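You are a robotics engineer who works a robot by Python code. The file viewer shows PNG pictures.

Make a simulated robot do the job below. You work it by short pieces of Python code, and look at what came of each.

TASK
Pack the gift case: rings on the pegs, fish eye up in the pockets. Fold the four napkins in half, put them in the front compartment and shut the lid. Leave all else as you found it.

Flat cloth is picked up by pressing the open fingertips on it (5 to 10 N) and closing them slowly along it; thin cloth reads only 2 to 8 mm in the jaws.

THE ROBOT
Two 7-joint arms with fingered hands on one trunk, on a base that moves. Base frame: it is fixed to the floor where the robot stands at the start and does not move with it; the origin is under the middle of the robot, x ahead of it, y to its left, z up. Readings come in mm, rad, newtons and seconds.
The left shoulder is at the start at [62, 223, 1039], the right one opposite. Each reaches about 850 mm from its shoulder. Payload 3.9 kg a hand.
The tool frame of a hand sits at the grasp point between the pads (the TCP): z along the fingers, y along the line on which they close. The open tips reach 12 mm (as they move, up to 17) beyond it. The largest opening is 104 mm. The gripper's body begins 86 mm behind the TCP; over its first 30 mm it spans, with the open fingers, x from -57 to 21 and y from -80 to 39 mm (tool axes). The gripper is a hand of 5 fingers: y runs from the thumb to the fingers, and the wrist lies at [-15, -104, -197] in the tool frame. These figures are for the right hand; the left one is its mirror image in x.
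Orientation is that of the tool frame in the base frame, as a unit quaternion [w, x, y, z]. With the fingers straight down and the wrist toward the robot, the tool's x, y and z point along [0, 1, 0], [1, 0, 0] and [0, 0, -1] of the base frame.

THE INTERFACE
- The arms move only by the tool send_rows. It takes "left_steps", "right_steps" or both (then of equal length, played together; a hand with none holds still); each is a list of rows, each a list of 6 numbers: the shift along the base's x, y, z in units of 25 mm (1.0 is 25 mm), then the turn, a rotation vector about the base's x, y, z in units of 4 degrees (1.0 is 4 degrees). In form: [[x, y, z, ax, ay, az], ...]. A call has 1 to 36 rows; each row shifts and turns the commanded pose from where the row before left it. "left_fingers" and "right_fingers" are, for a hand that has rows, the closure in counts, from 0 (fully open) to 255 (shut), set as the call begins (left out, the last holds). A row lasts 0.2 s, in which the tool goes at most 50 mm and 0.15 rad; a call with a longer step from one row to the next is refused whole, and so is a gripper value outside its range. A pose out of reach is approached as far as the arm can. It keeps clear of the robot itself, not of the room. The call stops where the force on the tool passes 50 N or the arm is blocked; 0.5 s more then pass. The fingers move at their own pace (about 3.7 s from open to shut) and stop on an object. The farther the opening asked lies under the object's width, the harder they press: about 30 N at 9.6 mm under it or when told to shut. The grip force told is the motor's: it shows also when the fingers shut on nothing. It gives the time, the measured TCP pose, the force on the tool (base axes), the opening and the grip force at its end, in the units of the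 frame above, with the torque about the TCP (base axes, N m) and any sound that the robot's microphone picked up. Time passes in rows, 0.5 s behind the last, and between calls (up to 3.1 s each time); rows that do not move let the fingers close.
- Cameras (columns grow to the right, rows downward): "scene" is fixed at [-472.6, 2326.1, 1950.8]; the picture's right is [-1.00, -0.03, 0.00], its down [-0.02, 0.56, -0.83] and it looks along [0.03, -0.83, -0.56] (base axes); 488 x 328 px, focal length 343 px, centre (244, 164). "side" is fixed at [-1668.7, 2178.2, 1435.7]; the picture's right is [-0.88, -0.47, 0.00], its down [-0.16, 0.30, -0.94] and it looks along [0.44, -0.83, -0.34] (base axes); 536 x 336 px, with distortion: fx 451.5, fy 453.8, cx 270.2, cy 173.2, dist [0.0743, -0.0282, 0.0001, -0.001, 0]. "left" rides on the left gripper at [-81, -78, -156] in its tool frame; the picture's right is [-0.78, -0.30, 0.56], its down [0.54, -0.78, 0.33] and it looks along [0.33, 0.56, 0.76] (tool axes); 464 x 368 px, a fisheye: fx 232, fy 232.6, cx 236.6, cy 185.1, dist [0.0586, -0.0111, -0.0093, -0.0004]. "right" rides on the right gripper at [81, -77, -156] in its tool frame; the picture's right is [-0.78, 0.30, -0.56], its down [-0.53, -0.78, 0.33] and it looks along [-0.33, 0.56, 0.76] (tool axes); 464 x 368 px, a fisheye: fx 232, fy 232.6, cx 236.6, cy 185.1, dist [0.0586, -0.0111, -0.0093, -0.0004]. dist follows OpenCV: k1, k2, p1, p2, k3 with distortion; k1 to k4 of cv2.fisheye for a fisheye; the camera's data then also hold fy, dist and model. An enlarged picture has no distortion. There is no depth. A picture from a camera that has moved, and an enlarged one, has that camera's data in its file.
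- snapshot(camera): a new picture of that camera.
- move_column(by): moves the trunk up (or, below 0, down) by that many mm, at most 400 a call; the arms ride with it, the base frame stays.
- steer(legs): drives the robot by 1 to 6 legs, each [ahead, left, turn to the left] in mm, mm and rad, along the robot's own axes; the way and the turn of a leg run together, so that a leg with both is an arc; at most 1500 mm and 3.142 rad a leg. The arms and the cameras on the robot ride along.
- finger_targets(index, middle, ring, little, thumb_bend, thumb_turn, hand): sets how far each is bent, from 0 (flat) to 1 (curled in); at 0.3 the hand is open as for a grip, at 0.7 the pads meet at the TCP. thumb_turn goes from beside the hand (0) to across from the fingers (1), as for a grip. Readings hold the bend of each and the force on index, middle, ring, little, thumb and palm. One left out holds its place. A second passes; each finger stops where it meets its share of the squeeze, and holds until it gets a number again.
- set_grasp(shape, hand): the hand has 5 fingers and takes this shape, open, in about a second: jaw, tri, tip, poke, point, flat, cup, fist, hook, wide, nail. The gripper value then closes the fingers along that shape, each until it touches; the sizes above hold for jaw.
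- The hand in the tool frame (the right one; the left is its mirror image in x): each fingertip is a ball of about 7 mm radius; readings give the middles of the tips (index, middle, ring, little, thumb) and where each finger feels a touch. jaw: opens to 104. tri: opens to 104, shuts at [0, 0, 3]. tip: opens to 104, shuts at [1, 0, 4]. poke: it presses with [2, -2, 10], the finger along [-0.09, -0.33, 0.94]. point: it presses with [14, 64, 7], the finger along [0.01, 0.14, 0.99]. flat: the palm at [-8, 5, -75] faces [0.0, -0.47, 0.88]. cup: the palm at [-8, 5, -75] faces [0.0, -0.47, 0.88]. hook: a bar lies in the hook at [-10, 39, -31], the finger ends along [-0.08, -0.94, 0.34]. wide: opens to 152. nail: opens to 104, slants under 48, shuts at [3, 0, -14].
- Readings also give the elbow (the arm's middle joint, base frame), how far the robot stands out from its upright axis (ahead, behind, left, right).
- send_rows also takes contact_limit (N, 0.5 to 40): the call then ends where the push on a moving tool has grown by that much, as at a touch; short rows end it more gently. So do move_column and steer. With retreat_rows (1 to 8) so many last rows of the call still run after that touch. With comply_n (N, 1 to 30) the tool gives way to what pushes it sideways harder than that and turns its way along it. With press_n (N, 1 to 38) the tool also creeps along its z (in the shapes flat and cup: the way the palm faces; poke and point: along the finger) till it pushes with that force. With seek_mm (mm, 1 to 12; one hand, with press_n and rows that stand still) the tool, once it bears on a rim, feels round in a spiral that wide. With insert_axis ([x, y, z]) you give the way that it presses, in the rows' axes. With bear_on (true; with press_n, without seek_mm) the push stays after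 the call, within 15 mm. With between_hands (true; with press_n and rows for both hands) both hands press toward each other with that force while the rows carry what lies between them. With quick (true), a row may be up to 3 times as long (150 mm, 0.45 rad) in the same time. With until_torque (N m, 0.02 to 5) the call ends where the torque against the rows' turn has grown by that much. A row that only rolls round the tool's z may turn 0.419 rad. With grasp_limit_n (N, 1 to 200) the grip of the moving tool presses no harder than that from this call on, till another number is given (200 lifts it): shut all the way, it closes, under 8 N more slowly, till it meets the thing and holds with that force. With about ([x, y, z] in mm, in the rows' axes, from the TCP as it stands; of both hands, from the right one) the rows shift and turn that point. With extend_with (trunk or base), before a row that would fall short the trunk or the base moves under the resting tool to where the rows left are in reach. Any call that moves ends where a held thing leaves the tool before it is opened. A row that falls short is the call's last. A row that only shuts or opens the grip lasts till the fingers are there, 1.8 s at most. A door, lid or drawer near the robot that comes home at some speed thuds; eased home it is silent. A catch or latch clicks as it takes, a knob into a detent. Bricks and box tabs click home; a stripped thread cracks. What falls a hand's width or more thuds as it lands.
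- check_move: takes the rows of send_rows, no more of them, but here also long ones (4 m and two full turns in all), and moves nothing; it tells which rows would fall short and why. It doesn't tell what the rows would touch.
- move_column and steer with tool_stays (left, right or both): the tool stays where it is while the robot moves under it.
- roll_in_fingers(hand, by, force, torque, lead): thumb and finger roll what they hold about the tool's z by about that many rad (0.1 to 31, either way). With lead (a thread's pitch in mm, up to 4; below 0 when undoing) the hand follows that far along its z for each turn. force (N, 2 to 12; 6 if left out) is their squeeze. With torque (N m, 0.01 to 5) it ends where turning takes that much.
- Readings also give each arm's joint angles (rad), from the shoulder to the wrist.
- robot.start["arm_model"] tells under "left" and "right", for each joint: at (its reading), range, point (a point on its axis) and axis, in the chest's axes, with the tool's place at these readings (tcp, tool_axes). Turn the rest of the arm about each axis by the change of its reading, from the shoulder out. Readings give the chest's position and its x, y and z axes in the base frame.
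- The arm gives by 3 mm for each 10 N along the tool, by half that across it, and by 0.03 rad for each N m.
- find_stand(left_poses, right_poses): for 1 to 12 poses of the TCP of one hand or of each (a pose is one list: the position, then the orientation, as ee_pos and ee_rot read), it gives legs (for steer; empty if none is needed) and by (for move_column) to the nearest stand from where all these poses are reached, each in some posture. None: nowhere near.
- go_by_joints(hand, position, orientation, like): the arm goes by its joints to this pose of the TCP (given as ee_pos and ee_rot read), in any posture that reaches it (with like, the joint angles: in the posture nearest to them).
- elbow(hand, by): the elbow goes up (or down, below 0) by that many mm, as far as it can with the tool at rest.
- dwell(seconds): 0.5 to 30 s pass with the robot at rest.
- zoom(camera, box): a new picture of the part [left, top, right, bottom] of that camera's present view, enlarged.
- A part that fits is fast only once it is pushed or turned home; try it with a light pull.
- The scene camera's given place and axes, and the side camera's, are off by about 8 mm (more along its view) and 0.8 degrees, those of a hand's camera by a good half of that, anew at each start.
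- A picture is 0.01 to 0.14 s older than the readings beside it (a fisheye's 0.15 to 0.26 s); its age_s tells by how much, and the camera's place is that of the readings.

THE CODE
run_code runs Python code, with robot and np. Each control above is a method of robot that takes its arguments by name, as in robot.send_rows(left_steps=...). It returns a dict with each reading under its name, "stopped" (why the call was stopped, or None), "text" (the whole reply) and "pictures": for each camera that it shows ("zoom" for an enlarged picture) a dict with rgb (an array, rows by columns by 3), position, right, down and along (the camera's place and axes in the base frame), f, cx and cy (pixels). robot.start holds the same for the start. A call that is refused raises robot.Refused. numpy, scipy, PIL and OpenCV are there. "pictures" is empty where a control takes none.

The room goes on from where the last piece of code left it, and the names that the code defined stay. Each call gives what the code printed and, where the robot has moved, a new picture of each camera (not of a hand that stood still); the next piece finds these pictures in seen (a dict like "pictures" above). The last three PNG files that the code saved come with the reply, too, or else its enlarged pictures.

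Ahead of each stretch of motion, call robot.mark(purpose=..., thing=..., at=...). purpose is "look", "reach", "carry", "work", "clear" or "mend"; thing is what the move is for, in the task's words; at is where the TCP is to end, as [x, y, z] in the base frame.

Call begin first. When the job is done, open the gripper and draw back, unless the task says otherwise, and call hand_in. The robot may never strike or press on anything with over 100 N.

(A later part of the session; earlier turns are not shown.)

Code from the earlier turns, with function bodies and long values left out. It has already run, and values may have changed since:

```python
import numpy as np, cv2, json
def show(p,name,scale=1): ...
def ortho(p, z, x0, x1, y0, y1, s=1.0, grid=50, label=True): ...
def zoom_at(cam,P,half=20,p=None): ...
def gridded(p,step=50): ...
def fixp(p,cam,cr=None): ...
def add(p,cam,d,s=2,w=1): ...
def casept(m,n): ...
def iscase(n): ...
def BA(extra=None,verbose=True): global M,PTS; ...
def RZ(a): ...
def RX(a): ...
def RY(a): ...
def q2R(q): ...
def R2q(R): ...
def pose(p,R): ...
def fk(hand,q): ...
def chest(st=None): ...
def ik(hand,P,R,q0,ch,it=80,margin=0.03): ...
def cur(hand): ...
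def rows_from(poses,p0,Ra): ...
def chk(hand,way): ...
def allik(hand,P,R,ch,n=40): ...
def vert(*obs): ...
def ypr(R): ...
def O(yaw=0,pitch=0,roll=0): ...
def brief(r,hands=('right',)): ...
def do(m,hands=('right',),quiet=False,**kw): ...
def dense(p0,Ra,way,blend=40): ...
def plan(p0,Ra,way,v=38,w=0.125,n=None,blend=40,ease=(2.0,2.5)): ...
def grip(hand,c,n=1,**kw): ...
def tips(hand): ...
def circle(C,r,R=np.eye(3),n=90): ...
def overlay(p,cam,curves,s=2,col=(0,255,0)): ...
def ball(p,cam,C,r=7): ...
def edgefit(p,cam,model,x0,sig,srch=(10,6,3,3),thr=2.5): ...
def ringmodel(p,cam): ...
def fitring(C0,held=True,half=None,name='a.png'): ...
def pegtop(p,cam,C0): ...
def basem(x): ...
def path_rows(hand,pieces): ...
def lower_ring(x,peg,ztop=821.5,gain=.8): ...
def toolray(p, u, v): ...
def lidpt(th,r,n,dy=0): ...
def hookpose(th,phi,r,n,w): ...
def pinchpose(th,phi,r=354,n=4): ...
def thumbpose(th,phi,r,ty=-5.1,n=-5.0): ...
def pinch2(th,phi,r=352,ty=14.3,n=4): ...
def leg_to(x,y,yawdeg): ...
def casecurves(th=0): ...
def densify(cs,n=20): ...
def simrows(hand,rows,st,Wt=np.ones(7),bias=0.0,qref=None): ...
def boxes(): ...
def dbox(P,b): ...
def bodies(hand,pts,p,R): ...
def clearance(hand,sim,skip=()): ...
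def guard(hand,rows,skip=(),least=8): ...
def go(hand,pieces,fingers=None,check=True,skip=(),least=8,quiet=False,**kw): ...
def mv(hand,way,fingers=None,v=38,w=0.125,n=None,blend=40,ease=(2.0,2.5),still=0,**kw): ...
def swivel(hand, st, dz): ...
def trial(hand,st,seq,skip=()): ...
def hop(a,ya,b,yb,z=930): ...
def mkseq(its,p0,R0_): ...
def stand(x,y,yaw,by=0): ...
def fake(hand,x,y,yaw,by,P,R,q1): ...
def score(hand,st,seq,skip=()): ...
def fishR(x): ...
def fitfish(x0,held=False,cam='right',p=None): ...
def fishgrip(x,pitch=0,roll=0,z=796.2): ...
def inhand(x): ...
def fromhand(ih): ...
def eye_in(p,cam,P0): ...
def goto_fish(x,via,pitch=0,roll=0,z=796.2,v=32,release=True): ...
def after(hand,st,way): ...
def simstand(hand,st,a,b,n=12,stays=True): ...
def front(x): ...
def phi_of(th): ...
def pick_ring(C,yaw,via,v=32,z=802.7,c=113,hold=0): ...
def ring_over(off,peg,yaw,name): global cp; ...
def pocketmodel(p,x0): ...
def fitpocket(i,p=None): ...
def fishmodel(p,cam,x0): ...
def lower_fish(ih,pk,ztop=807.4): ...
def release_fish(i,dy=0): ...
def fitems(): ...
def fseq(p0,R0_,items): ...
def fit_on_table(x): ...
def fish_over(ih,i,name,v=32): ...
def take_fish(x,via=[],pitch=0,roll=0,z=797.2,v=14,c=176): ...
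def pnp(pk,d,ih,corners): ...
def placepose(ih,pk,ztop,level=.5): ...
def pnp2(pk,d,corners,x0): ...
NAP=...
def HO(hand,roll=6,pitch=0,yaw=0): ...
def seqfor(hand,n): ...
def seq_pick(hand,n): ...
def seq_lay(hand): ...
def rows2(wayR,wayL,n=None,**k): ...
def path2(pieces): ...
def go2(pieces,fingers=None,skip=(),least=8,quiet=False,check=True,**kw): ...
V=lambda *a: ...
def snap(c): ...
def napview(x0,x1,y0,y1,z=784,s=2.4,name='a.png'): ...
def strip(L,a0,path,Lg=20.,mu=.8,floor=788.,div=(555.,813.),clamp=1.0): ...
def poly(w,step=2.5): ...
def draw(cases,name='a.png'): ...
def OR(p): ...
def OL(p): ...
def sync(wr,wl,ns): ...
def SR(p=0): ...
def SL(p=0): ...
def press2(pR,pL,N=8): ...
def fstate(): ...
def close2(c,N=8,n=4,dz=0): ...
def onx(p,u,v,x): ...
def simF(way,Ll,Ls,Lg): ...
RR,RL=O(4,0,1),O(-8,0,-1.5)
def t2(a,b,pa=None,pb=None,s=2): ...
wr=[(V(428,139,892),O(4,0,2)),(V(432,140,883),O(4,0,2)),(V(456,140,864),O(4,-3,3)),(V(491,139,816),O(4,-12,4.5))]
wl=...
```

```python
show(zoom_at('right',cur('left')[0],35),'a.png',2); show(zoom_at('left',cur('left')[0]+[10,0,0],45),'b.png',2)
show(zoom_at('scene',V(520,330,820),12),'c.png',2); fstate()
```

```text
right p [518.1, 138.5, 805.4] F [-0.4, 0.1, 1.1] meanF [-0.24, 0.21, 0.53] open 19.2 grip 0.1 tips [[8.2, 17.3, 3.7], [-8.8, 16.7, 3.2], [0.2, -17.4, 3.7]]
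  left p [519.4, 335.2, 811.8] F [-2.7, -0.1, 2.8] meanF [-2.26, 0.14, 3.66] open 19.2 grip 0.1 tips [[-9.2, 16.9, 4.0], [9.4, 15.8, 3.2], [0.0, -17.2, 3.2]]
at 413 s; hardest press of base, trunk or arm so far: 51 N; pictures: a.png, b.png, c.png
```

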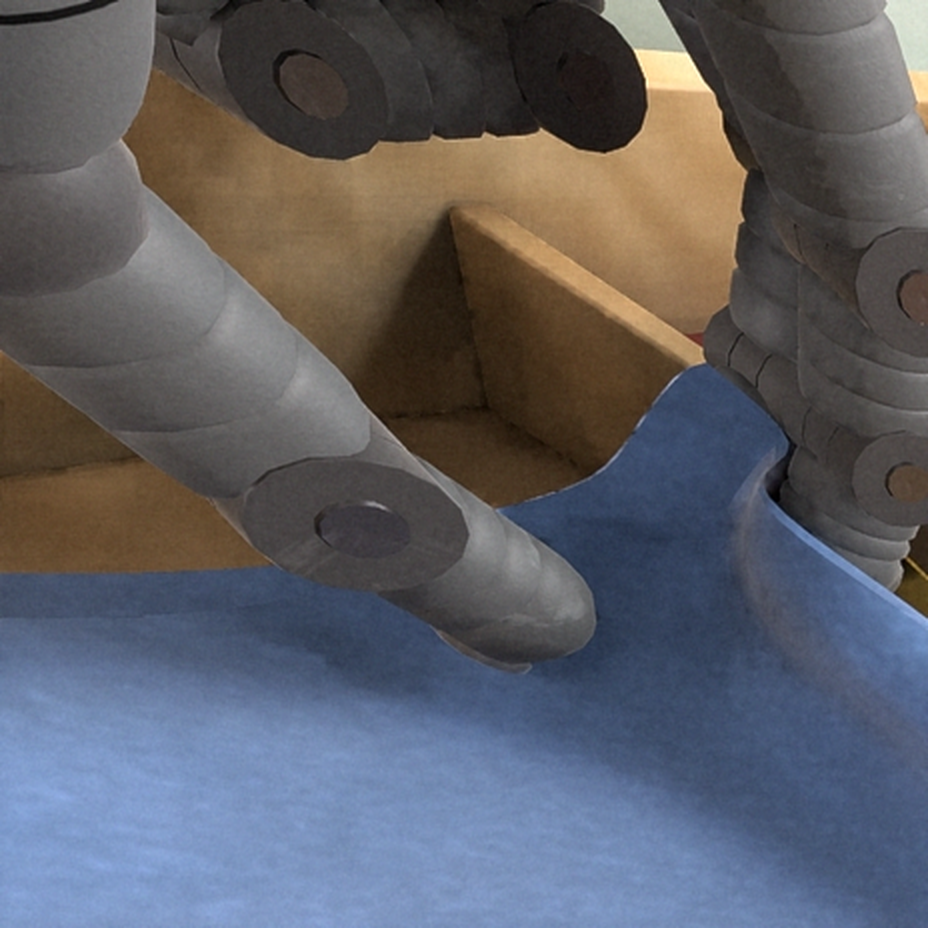

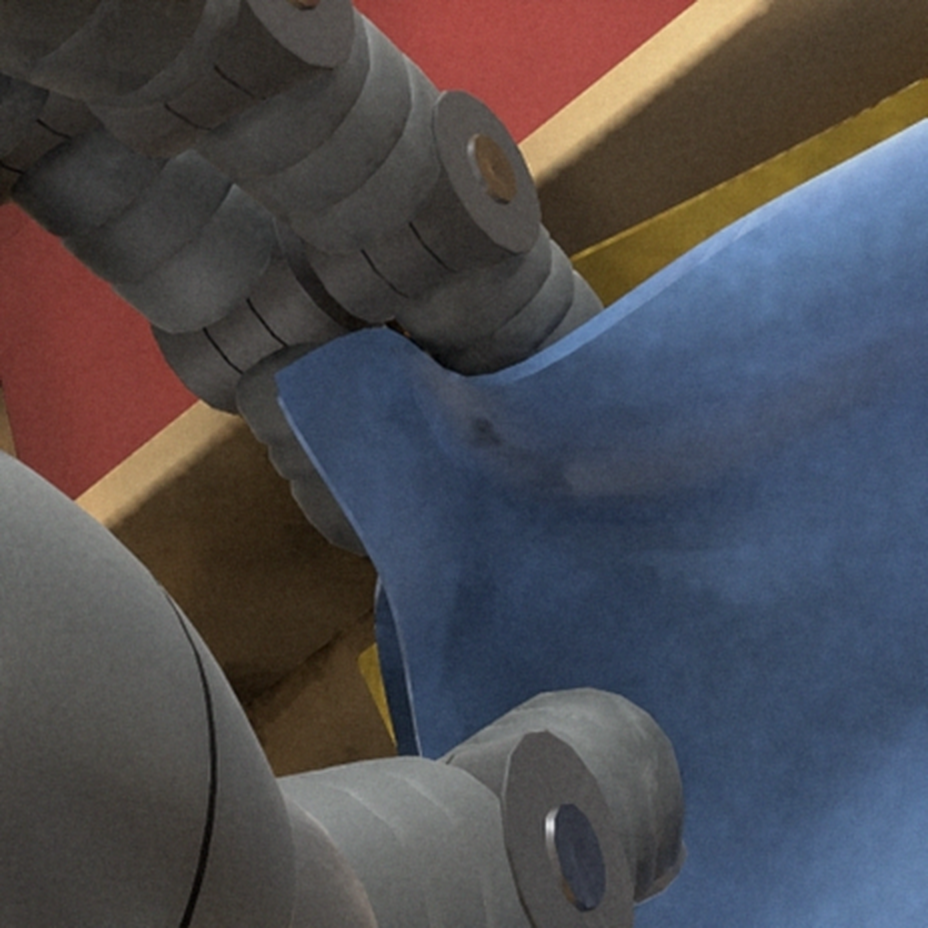

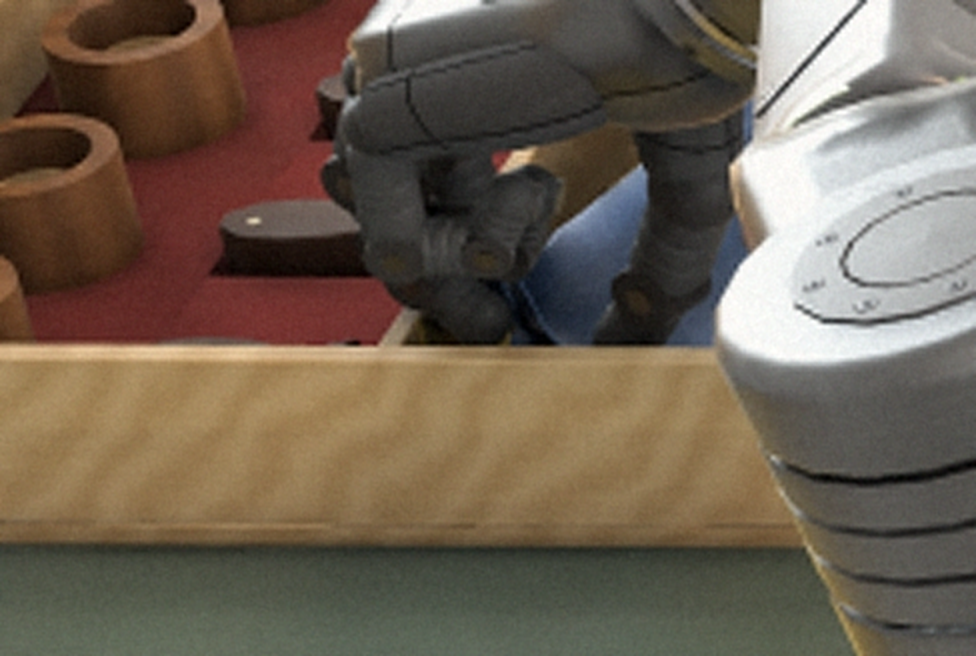

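```python
robot.mark(purpose='mend',thing='blue napkin',at=[505.,335.,812.])
b,Rb=cur('left')
try:
    r=go('left',[([(V(510,335,813),Rb,3),(V(508,335,807),Rb)],dict(n=3,ease=(1,1)))],quiet=True)
    r=go('left',[('hold',4)],press_n=3,insert_axis=[0,0,-1],check=False)
    b,Rb=cur('left'); th=tips('left')[4]; R2=O(-8,34,-4.5)
    r=go('left',[([(th+R2@Rb.T@(b-th)+[0,0,1],R2)],dict(n=5,ease=(1.5,1.5)))],press_n=3,insert_axis=[0,0,-1],least=4)
except RuntimeError as e: print(e)
show(zoom_at('right',cur('left')[0],35),'a.png',2); show(zoom_at('left',cur('left')[0]+[10,0,0],45),'b.png',2)
```

```text
clear: [(34, 'palm', 'case', 2), (58, 'wrist', 'case', 2), (84, 'palm', 'table', 2)] elbow-> [264. 672. 974.]
t=415.2 stop=None base=[-114.4, 389.0, -0.001]
  left p=[509.3, 335.7, 803.1] ypr=[-8.05 14.07 -4.33] F=[-0.2, 0.1, 3.7] open=20.0 grip=0.1 ff=[0.0, 0.0, 0.0, 0.1, 0.0, 0.1] elbow=[262.0, 672.0, 971.0] q=[1.55, 0.26, -1.51, 1.56, 0.54, -1.19, 1.33]
  extra {'left_mean force': [0.35, 0.15, 1.45], 'right_mean force': [-0.16, 0.08, 1.46], "left joints allow a turn about the tool's z of": [0.873, -1.745], 'hardest press of base, trunk or arm so far': '51 N', 'stops so far': 1}
  clear: [(18, 'wrist', 'case', 4), (23, 'palm', 'case', 4), (57, 'fore', 'case', 4)] elbow-> [251. 688. 940.]
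t=416.8 stop=None base=[-114.3, 389.0, -0.001]
  left p=[506.0, 335.5, 808.0] ypr=[-8.01 34.05 -4.59] F=[0.0, 0.4, 2.8] open=20.0 grip=0.0 ff=[0.0, 0.0, 0.1, 0.1, 0.0, 0.0] elbow=[248.0, 689.0, 934.0] q=[1.43, 0.31, -1.57, 1.72, 0.0, -1.21, 1.57]
  extra {"left joints allow a turn about the tool's z of": [3.491, -1.745], 'hardest press of base, trunk or arm so far': '51 N', 'stops so far': 1}
at 417 s; hardest press of base, trunk or arm so far: 51 N; pictures: scene, left, side, a.png, b.png
```

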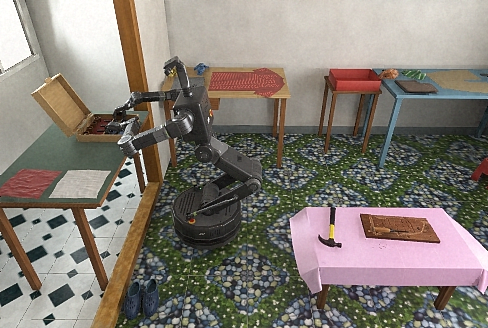

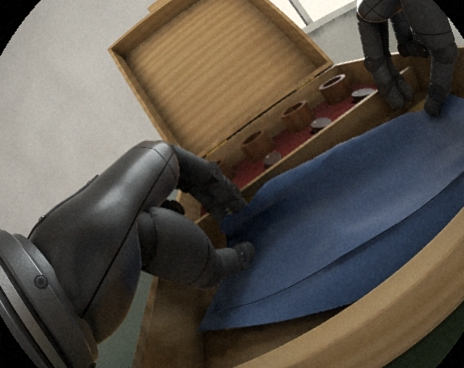

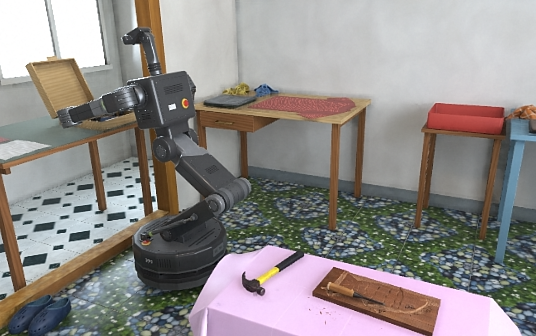

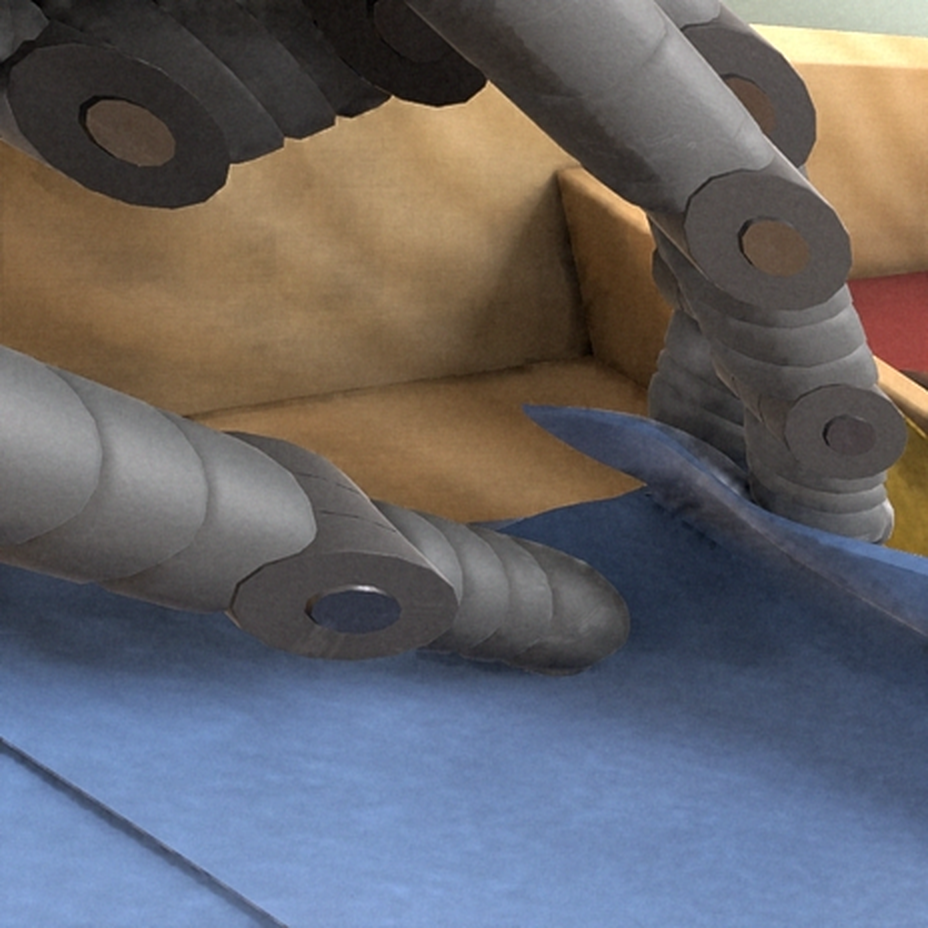

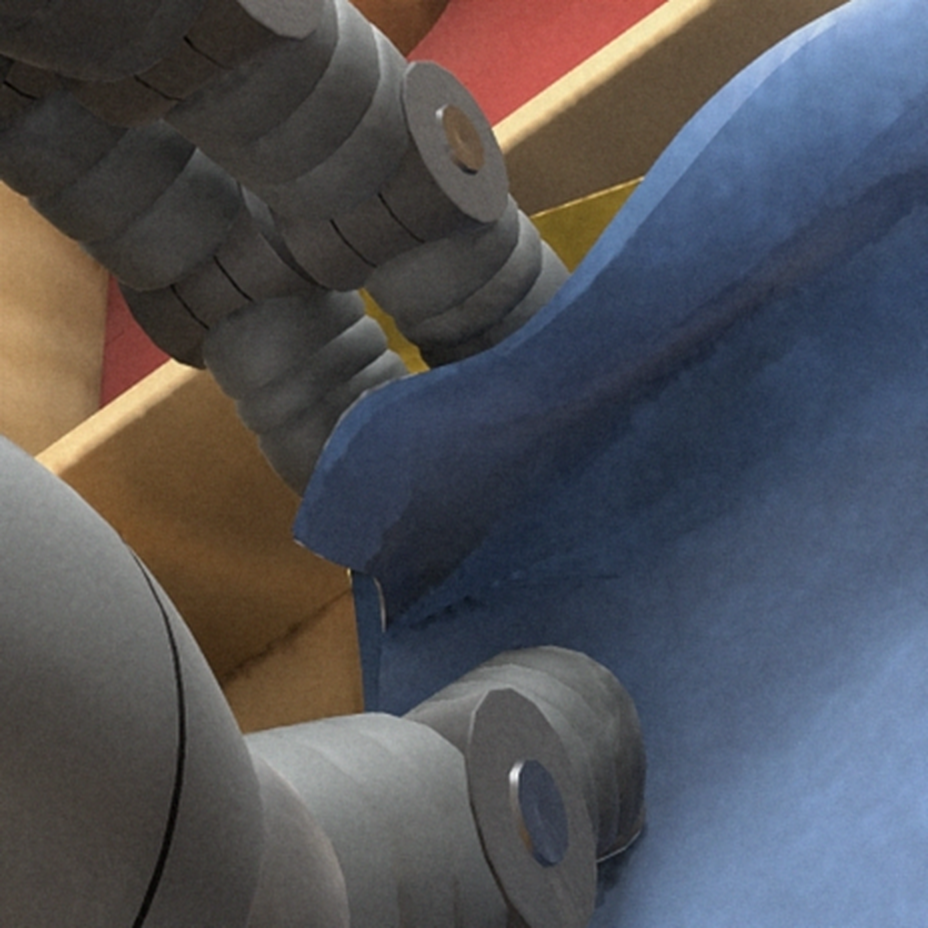

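```python
r=do('finger_targets',hands=('left',),index=0.42,middle=0.42,hand='left')
print(tips('left')[[0,1,4]])
show(zoom_at('right',cur('left')[0],40),'a.png',2); show(zoom_at('left',cur('left')[0]+[10,-20,0],70),'b.png',2)
```

```text
t=417.8 stop=None base=[-114.3, 389.0, -0.001]
  left p=[506.0, 335.5, 807.9] ypr=[-8.01 34.05 -4.59] F=[-0.1, 0.5, 2.8] open=46.2 grip=0.1 ff=[0.0, 0.0, 0.1, 0.1, 0.1, 0.0] elbow=[248.0, 689.0, 934.0] q=[1.43, 0.31, -1.57, 1.72, 0.0, -1.21, 1.57]
  extra {'left_mean force': [-0.1, 0.43, 2.79], 'right_mean force': [0.06, 0.0, 1.52], 'hardest press of base, trunk or arm so far': '51 N', 'stops so far': 1}
[[541.69 323.8  828.56]
 [546.45 340.24 828.55]
 [492.78 337.14 795.65]]
at 418 s; hardest press of base, trunk or arm so far: 51 N; pictures: scene, left, side, a.png, b.png
```

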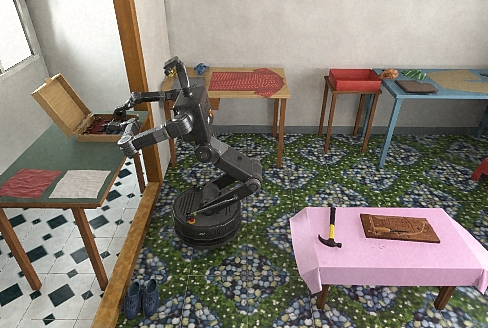

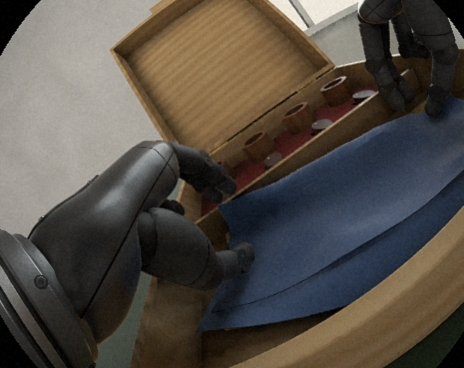

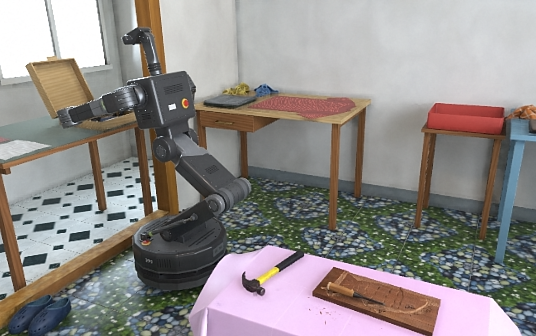

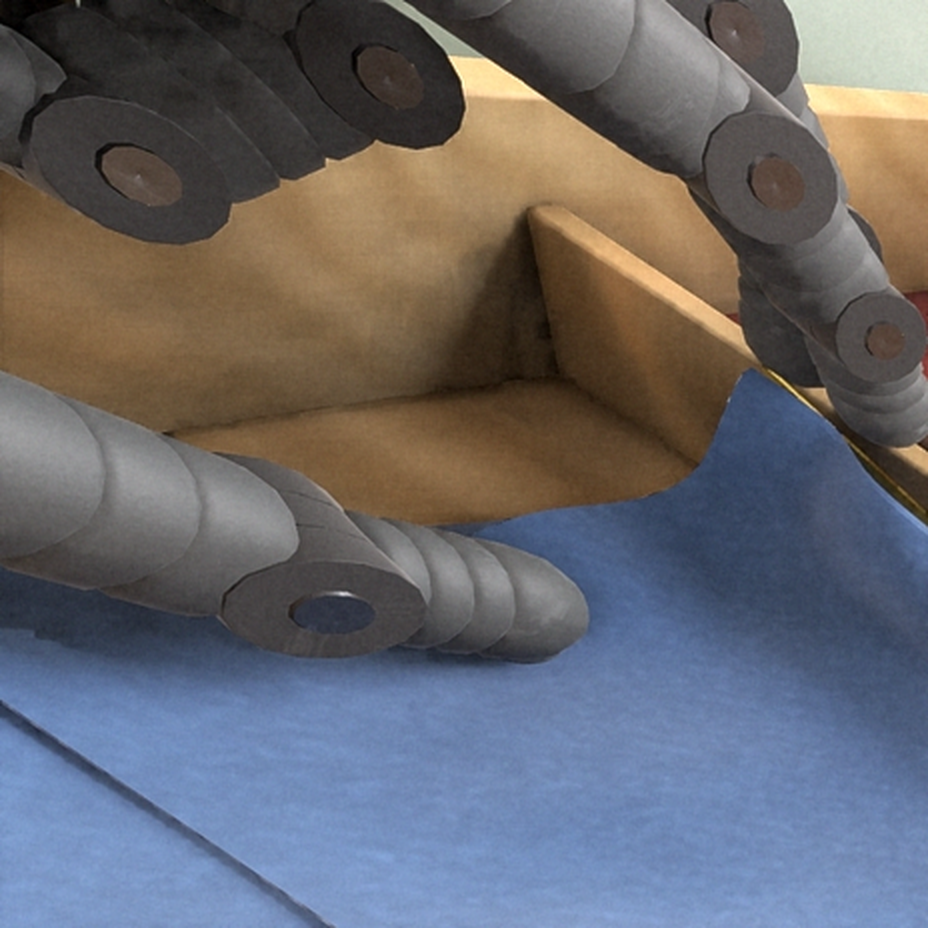

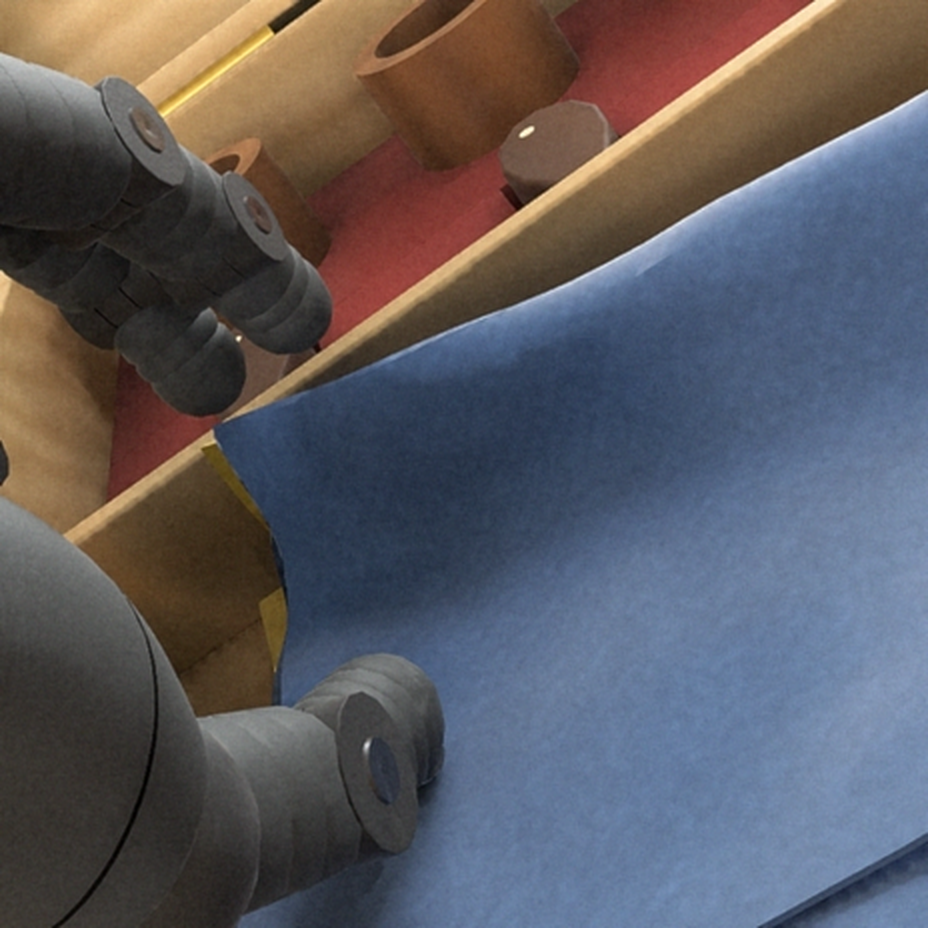

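```python
robot.mark(purpose='clear',thing='blue napkin',at=[500.,143.,900.])
a,Ra=cur('right'); b,Rb=cur('left')
try:
    r=go2([([(a+[-2,0,32],Ra)],[(b+[-1,0,32],Rb)],dict(n=3,ease=(2,0)))],quiet=True)
    r=go2([([(V(500,143,905),OR(0))],[(V(500,347,905),OL(0))],dict(n=6,ease=(1,2)))],fingers=98)
except RuntimeError as e: print(e)
napview(370,600,70,410,z=795,s=2.2)
zr1=zoom_at('right',V(480,135,795),66); zl1=zoom_at('left',V(490,135,795),40); zl2=zoom_at('left',V(490,345,795),60); zr2=zoom_at('right',V(490,345,795),40)
show(np.vstack([np.hstack([zl1['rgb'],zr1['rgb']]),np.hstack([zl2['rgb'],zr2['rgb']])]),'b.png',1.4)
```

```text
clear: [(36, 'palm', 'case', 0), (61, 'wrist', 'case', 0), (86, 'palm', 'table', 0)] elbow-> [140. -86. 931.]
  clear: [(21, 'wrist', 'case', 0), (26, 'palm', 'case', 0), (60, 'fore', 'case', 0)] elbow-> [254. 690. 951.]
  cam gap 118 rows 3
  clear: [(72, 'palm', 'case', 0), (99, 'wrist', 'case', 0), (100, 'fore', 'post', 5)] elbow-> [185. -62. 976.]
  clear: [(64, 'wrist', 'case', 0), (66, 'palm', 'case', 0), (98, 'fore', 'case', 0)] elbow-> [ 275.  646. 1037.]
  cam gap 65 rows 6
t=420.6 stop=None base=[-114.3, 389.0, -0.001]
  right p=[499.8, 142.8, 904.8] ypr=[ 4.94 -0.01  1.54] F=[-0.1, 0.3, 0.3] open=62.5 grip=0.0 ff=[0.0, 0.1, 0.0, 0.0, 0.0, 0.0] elbow=[182.0, -60.0, 977.0] q=[1.45, 0.79, -0.92, 1.66, 1.01, -1.48, 0.61]
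  left p=[500.4, 346.4, 904.8] ypr=[-5.11 -0.01 -1.54] F=[0.2, 0.2, -0.1] open=64.5 grip=0.1 ff=[0.1, 0.0, 0.0, 0.0, 0.1, 0.0] elbow=[273.0, 646.0, 1035.0] q=[1.74, 0.18, -1.32, 1.4, 0.94, -1.48, 1.09]
  extra {"left joints allow a turn about the tool's z of": [1.745, -1.396], "right joints allow a turn about the tool's z of": [2.443, -1.92], 'hardest press of base, trunk or arm so far': '51 N', 'stops so far': 1}
at 421 s; hardest press of base, trunk or arm so far: 51 N; pictures: scene, right, left, side, a.png, b.png
```

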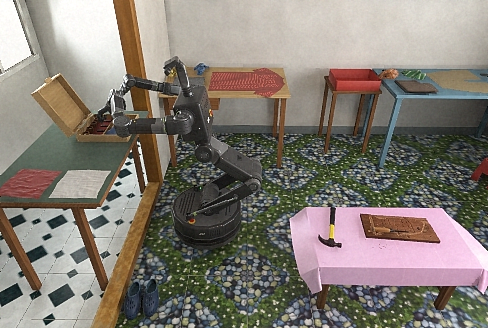

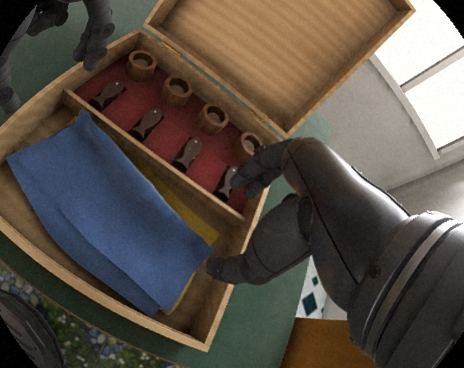

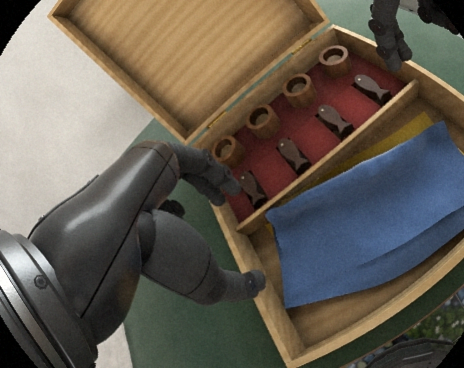

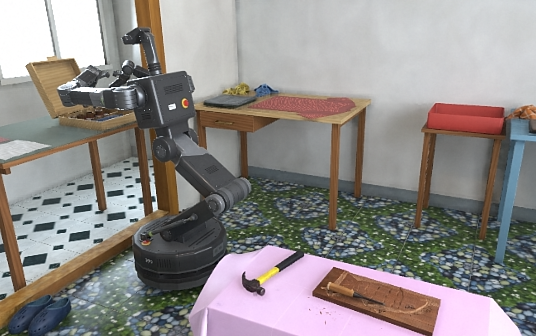

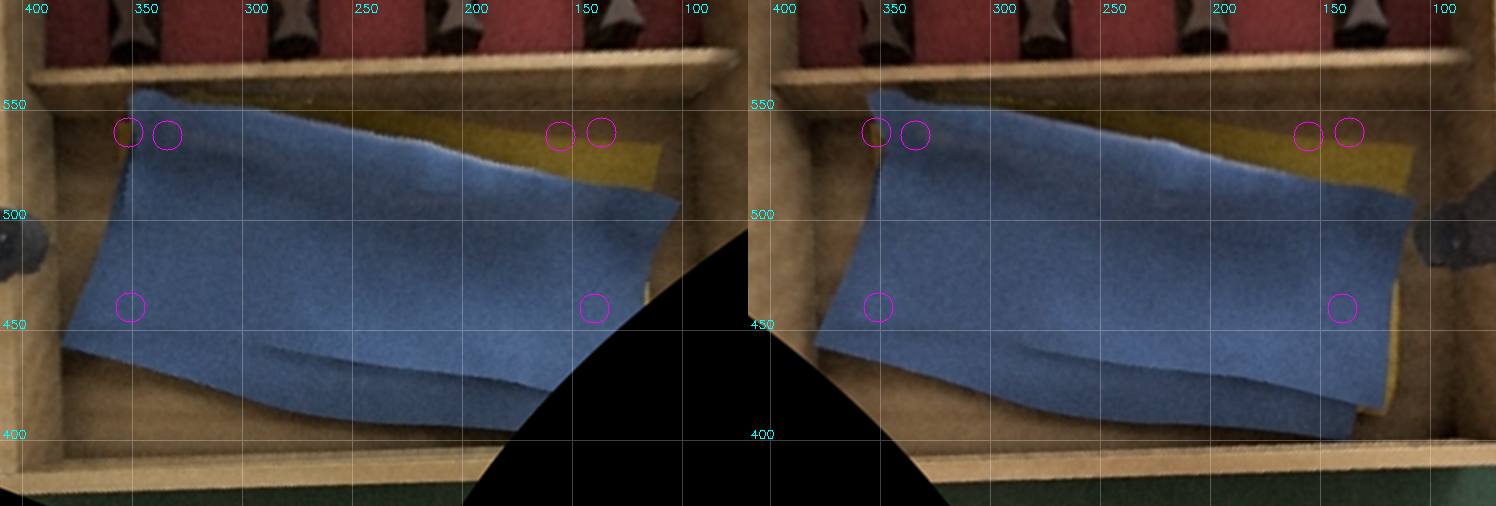

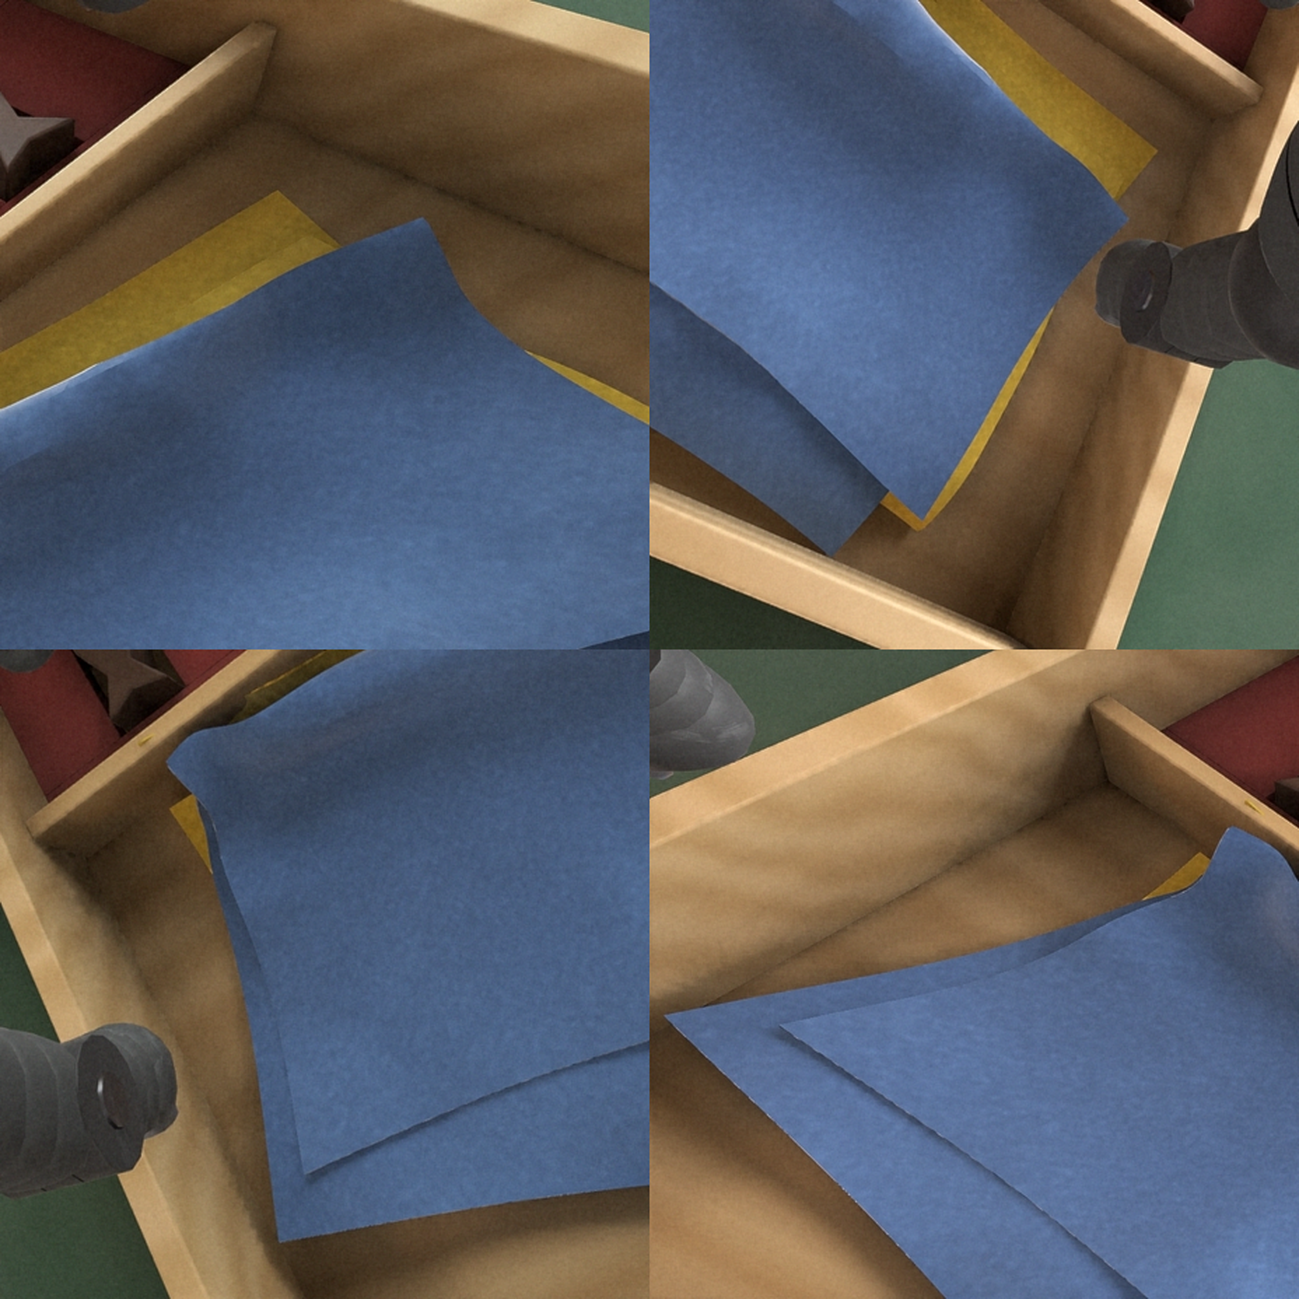

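```python
NAP['white']=((498,750),(490,954))
robot.mark(purpose='reach',thing='white napkin',at=[498.,750.,795.])
r=do('steer',hands=('right','left'),legs=[leg_to(-80,695,0)])
pl=snap('left'); pr=snap('right')
show(np.hstack([ortho(fixp(pl,'left'),784,340,660,690,1020,2.1,50),ortho(fixp(pr,'right'),784,340,660,690,1020,2.1,50)]),'a.png')
```

```text
t=422.8 stop=None base=[-81.3, 689.5, -0.004]
  right p=[534.2, 446.7, 904.4] ypr=[5.03 0.07 1.62] F=[-0.1, 0.2, 0.6] open=62.5 grip=0.2 ff=[0.0, 0.0, 0.1, 0.0, 0.1, 0.0] elbow=[216.0, 245.0, 977.0] q=[1.45, 0.79, -0.92, 1.66, 1.01, -1.48, 0.61]
  left p=[534.5, 650.0, 905.0] ypr=[-5.19  0.14 -1.37] F=[0.7, 0.2, -0.4] open=64.5 grip=0.1 ff=[0.0, 0.1, 0.0, 0.1, 0.0, 0.0] elbow=[308.0, 951.0, 1035.0] q=[1.73, 0.18, -1.33, 1.4, 0.94, -1.48, 1.09]
  extra {'hardest press of base, trunk or arm so far': '51 N', 'stops so far': 1}
at 423 s; hardest press of base, trunk or arm so far: 51 N; pictures: scene, right, left, side, a.png
```

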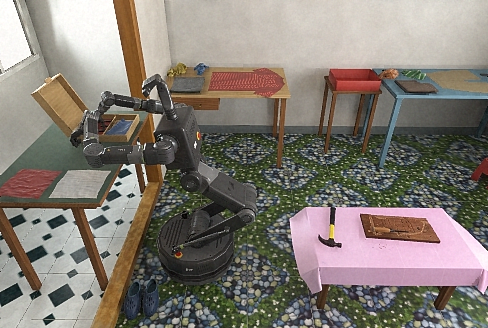

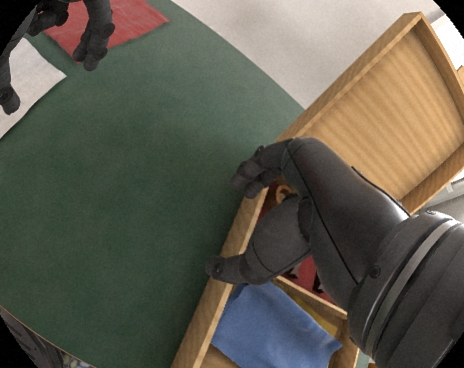

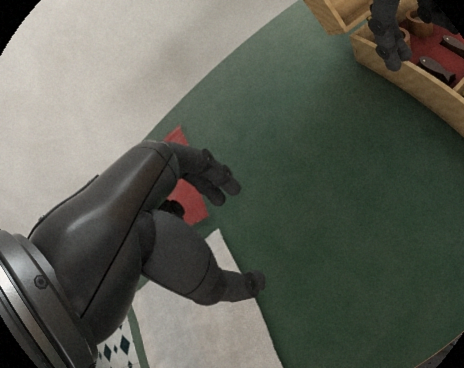

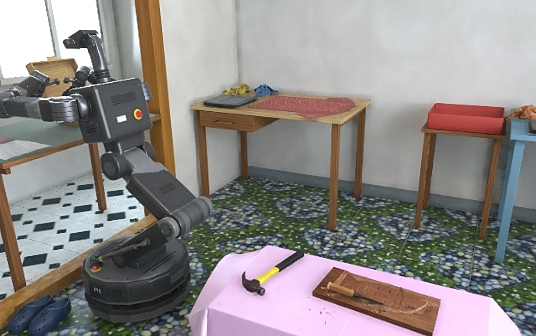

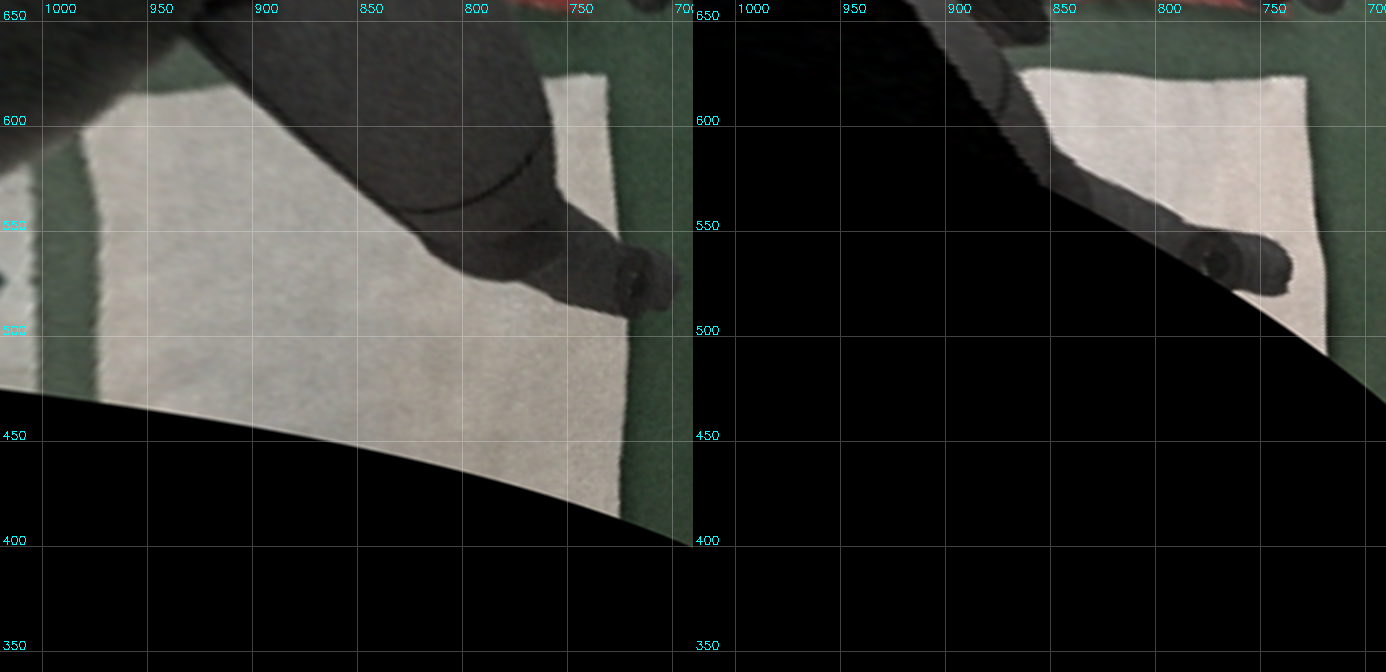

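```python
RR,RL=O(5,0,1.5),O(-5,0,-1.5)
r=go2([([(V(506,725,865),RR,50),(V(502.5,745,803),RR)],[(V(500,929,865),RL,50),(V(495,949,803),RL)],dict(v=42,w=.14))],fingers=132)
napview(340,660,690,1020,s=2.1); fstate()
```

```text
clear: [(71, 'elbow', 'case', 10), (81, 'palm', 'table', 10), (83, 'upper', 'case', 10)] elbow-> [294. 441. 930.]
  clear: [(81, 'palm', 'table', 10), (128, 'wrist', 'table', 10), (163, 'cam', 'table', 10)] elbow-> [ 165. 1178.  986.]
  cam gap 64 rows 11
t=426.1 stop=None base=[-81.3, 689.9, -0.004]
  right p=[502.0, 746.5, 803.4] ypr=[ 4.94 -0.02  1.38] F=[-0.1, 0.3, 0.5] open=49.5 grip=0.1 ff=[0.0, 0.0, 0.1, 0.1, 0.0, 0.1] elbow=[290.0, 442.0, 928.0] q=[1.4, 0.13, -1.21, 1.52, 0.6, -1.54, 1.11]
  left p=[495.9, 950.6, 803.0] ypr=[-5.1   0.07 -1.62] F=[0.3, 0.8, 0.4] open=50.5 grip=0.1 ff=[0.0, 0.1, 0.0, 0.0, 0.0, 0.1] elbow=[165.0, 1181.0, 985.0] q=[1.45, 1.01, -1.28, 1.83, 0.99, -1.14, 0.8]
  extra {"left joints allow a turn about the tool's z of": [3.142, -2.618], "right joints allow a turn about the tool's z of": [1.396, -2.094], 'hardest press of base, trunk or arm so far': '51 N', 'stops so far': 1}
  right p [502.0, 746.5, 803.4] F [-0.1, 0.3, 0.5] meanF [0.06, 0.0, 1.52] open 49.5 grip 0.1 tips [[8.1, 32.2, 4.3], [-9.2, 31.8, 3.4], [-0.6, -33.4, 3.5]]
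  left p [495.9, 950.6, 803.0] F [0.3, 0.8, 0.4] meanF [-0.1, 0.43, 2.79] open 50.5 grip 0.1 tips [[-7.9, 32.2, 3.9], [8.8, 32.8, 3.4], [-0.7, -33.5, 2.6]]
at 426 s; hardest press of base, trunk or arm so far: 51 N; pictures: scene, right, left, side, a.png
```

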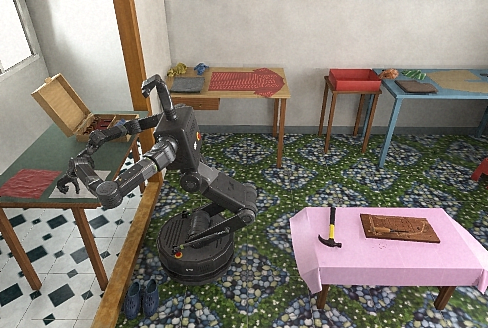

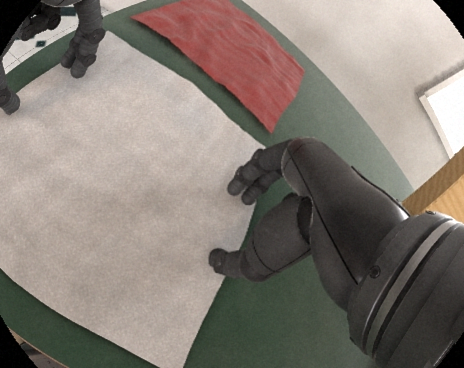

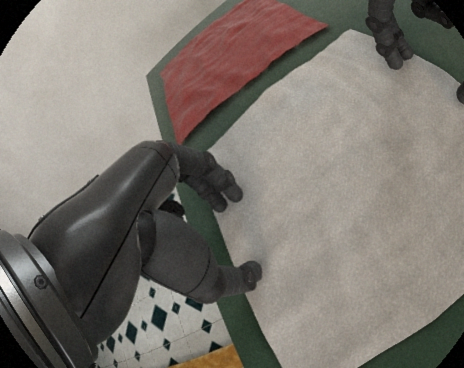

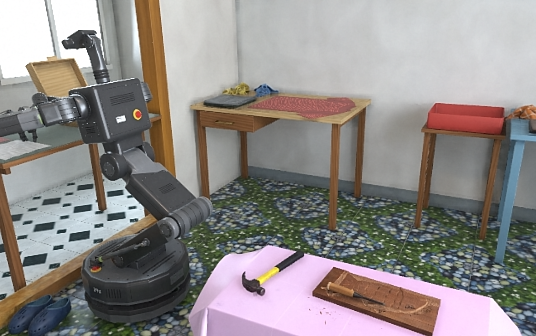

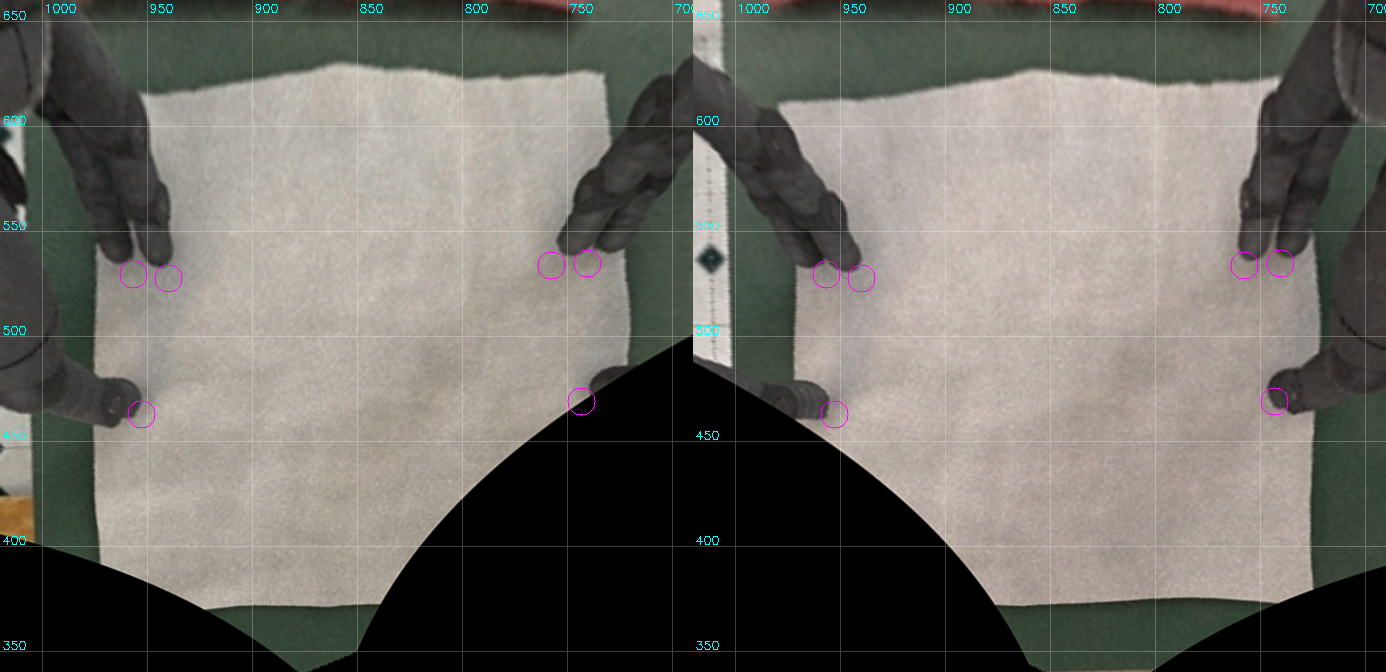

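```python
press2((502,746),(493.5,950)); fstate()
close2(152,N=8,n=2,dz=0.5)
close2(176,N=8,n=2,dz=0.5)
napview(340,660,690,1020,s=2.1)
show(np.hstack([zoom_at('right',cur('left')[0],45)['rgb'],zoom_at('left',cur('right')[0],45)['rgb']]),'b.png',1.5)
```

```text
right p [502.9, 745.7, 792.4] F [0.4, -0.2, 8.6] meanF [0.46, 0.12, 9.06] open 50.0 grip 0.1 tips [[8.1, 32.2, 4.3], [-9.2, 31.8, 3.4], [-0.6, -33.4, 3.5]]
  left p [494.2, 949.0, 791.8] F [1.0, -0.1, 10.2] meanF [0.64, -0.21, 9.19] open 50.0 grip 0.1 tips [[-7.9, 32.2, 3.9], [8.8, 32.8, 3.4], [-0.7, -33.5, 2.6]]
t=428.9 stop=stopped in row 2 (left hand): the held thing left the tool; the commanded pose is now the measured one base=[-81.3, 689.9, -0.004]
  right p=[502.3, 746.4, 792.7] ypr=[5.1  0.23 1.45] F=[-1.1, 0.1, 4.4] open=37.5 grip=0.0 ff=[0.0, 0.1, 0.0, 0.1, 0.0, 0.0] elbow=[288.0, 442.0, 921.0] q=[1.38, 0.13, -1.21, 1.51, 0.58, -1.52, 1.11]
  left p=[494.3, 948.9, 791.4] ypr=[-4.7   0.32 -1.85] F=[0.2, 0.0, 1.9] open=43.2 grip=0.0 ff=[0.1, 0.0, 0.0, 0.0, 0.0, 0.1] elbow=[164.0, 1180.0, 979.0] q=[1.42, 1.01, -1.29, 1.84, 0.96, -1.12, 0.82]
  extra {"left joints allow a turn about the tool's z of": [3.142, -2.618], "right joints allow a turn about the tool's z of": [1.396, -2.094], 'hardest press of base, trunk or arm so far': '51 N', 'stops so far': 1, 'stopped in row 2 (left hand)': 'the held thing left the tool; the commanded pose is now the measured one'}
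stopped in row 2 (left hand): the held thing left the tool; the commanded pose is now the measured one
  right p [502.3, 746.4, 792.7] F [-1.1, 0.1, 4.4] meanF [0.46, 0.12, 9.06] open 37.5 grip 0.0 tips [[9.0, 28.8, 4.9], [-9.0, 27.0, 3.8], [0.2, -27.9, 3.2]]
  left p [494.3, 948.9, 791.4] F [0.2, 0.0, 1.9] meanF [0.64, -0.21, 9.19] open 43.2 grip 0.0 tips [[-9.3, 30.2, 4.0], [9.3, 27.8, 4.2], [0.1, -28.5, 3.2]]
t=430.0 stop=stopped in row 2 (right hand): the held thing left the tool; the commanded pose is now the measured one base=[-81.3, 689.9, -0.004]
  right p=[503.9, 746.6, 792.7] ypr=[5.1  0.23 1.45] F=[-1.2, 0.0, 7.9] open=29.0 grip=0.0 ff=[0.0, 0.0, 0.0, 0.0, 0.0, 0.0] elbow=[288.0, 442.0, 921.0] q=[1.38, 0.13, -1.21, 1.5, 0.58, -1.52, 1.11]
  left p=[494.3, 948.3, 790.9] ypr=[-4.7   0.08 -1.94] F=[0.2, 0.4, 0.0] open=18.5 grip=22.9 ff=[0.0, 0.1, 0.0, 0.0, 0.0, 0.0] elbow=[165.0, 1180.0, 979.0] q=[1.42, 1.0, -1.28, 1.83, 0.96, -1.12, 0.82]
  extra {"left joints allow a turn about the tool's z of": [3.142, -2.618], "right joints allow a turn about the tool's z of": [1.396, -2.094], 'hardest press of base, trunk or arm so far': '51 N', 'stops so far': 1, 'stopped in row 2 (right hand)': 'the held thing left the tool; the commanded pose is now the measured one'}
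stopped in row 2 (right hand): the held thing left the tool; the commanded pose is now the measured one
  right p [503.9, 746.6, 792.7] F [-1.2, 0.0, 7.9] meanF [0.46, 0.12, 9.06] open 29.0 grip 0.0 tips [[7.3, 23.9, 5.0], [-8.7, 23.1, 3.0], [0.2, -23.3, 3.5]]
  left p [494.3, 948.3, 790.9] F [0.2, 0.4, 0.0] meanF [0.64, -0.21, 9.19] open 18.5 grip 22.9 tips [[-7.2, 10.8, 1.3], [8.6, 7.1, -0.2], [-2.3, -1.0, -3.4]]
at 431 s; hardest press of base, trunk or arm so far: 51 N; pictures: scene, right, left, side, a.png, b.png
```

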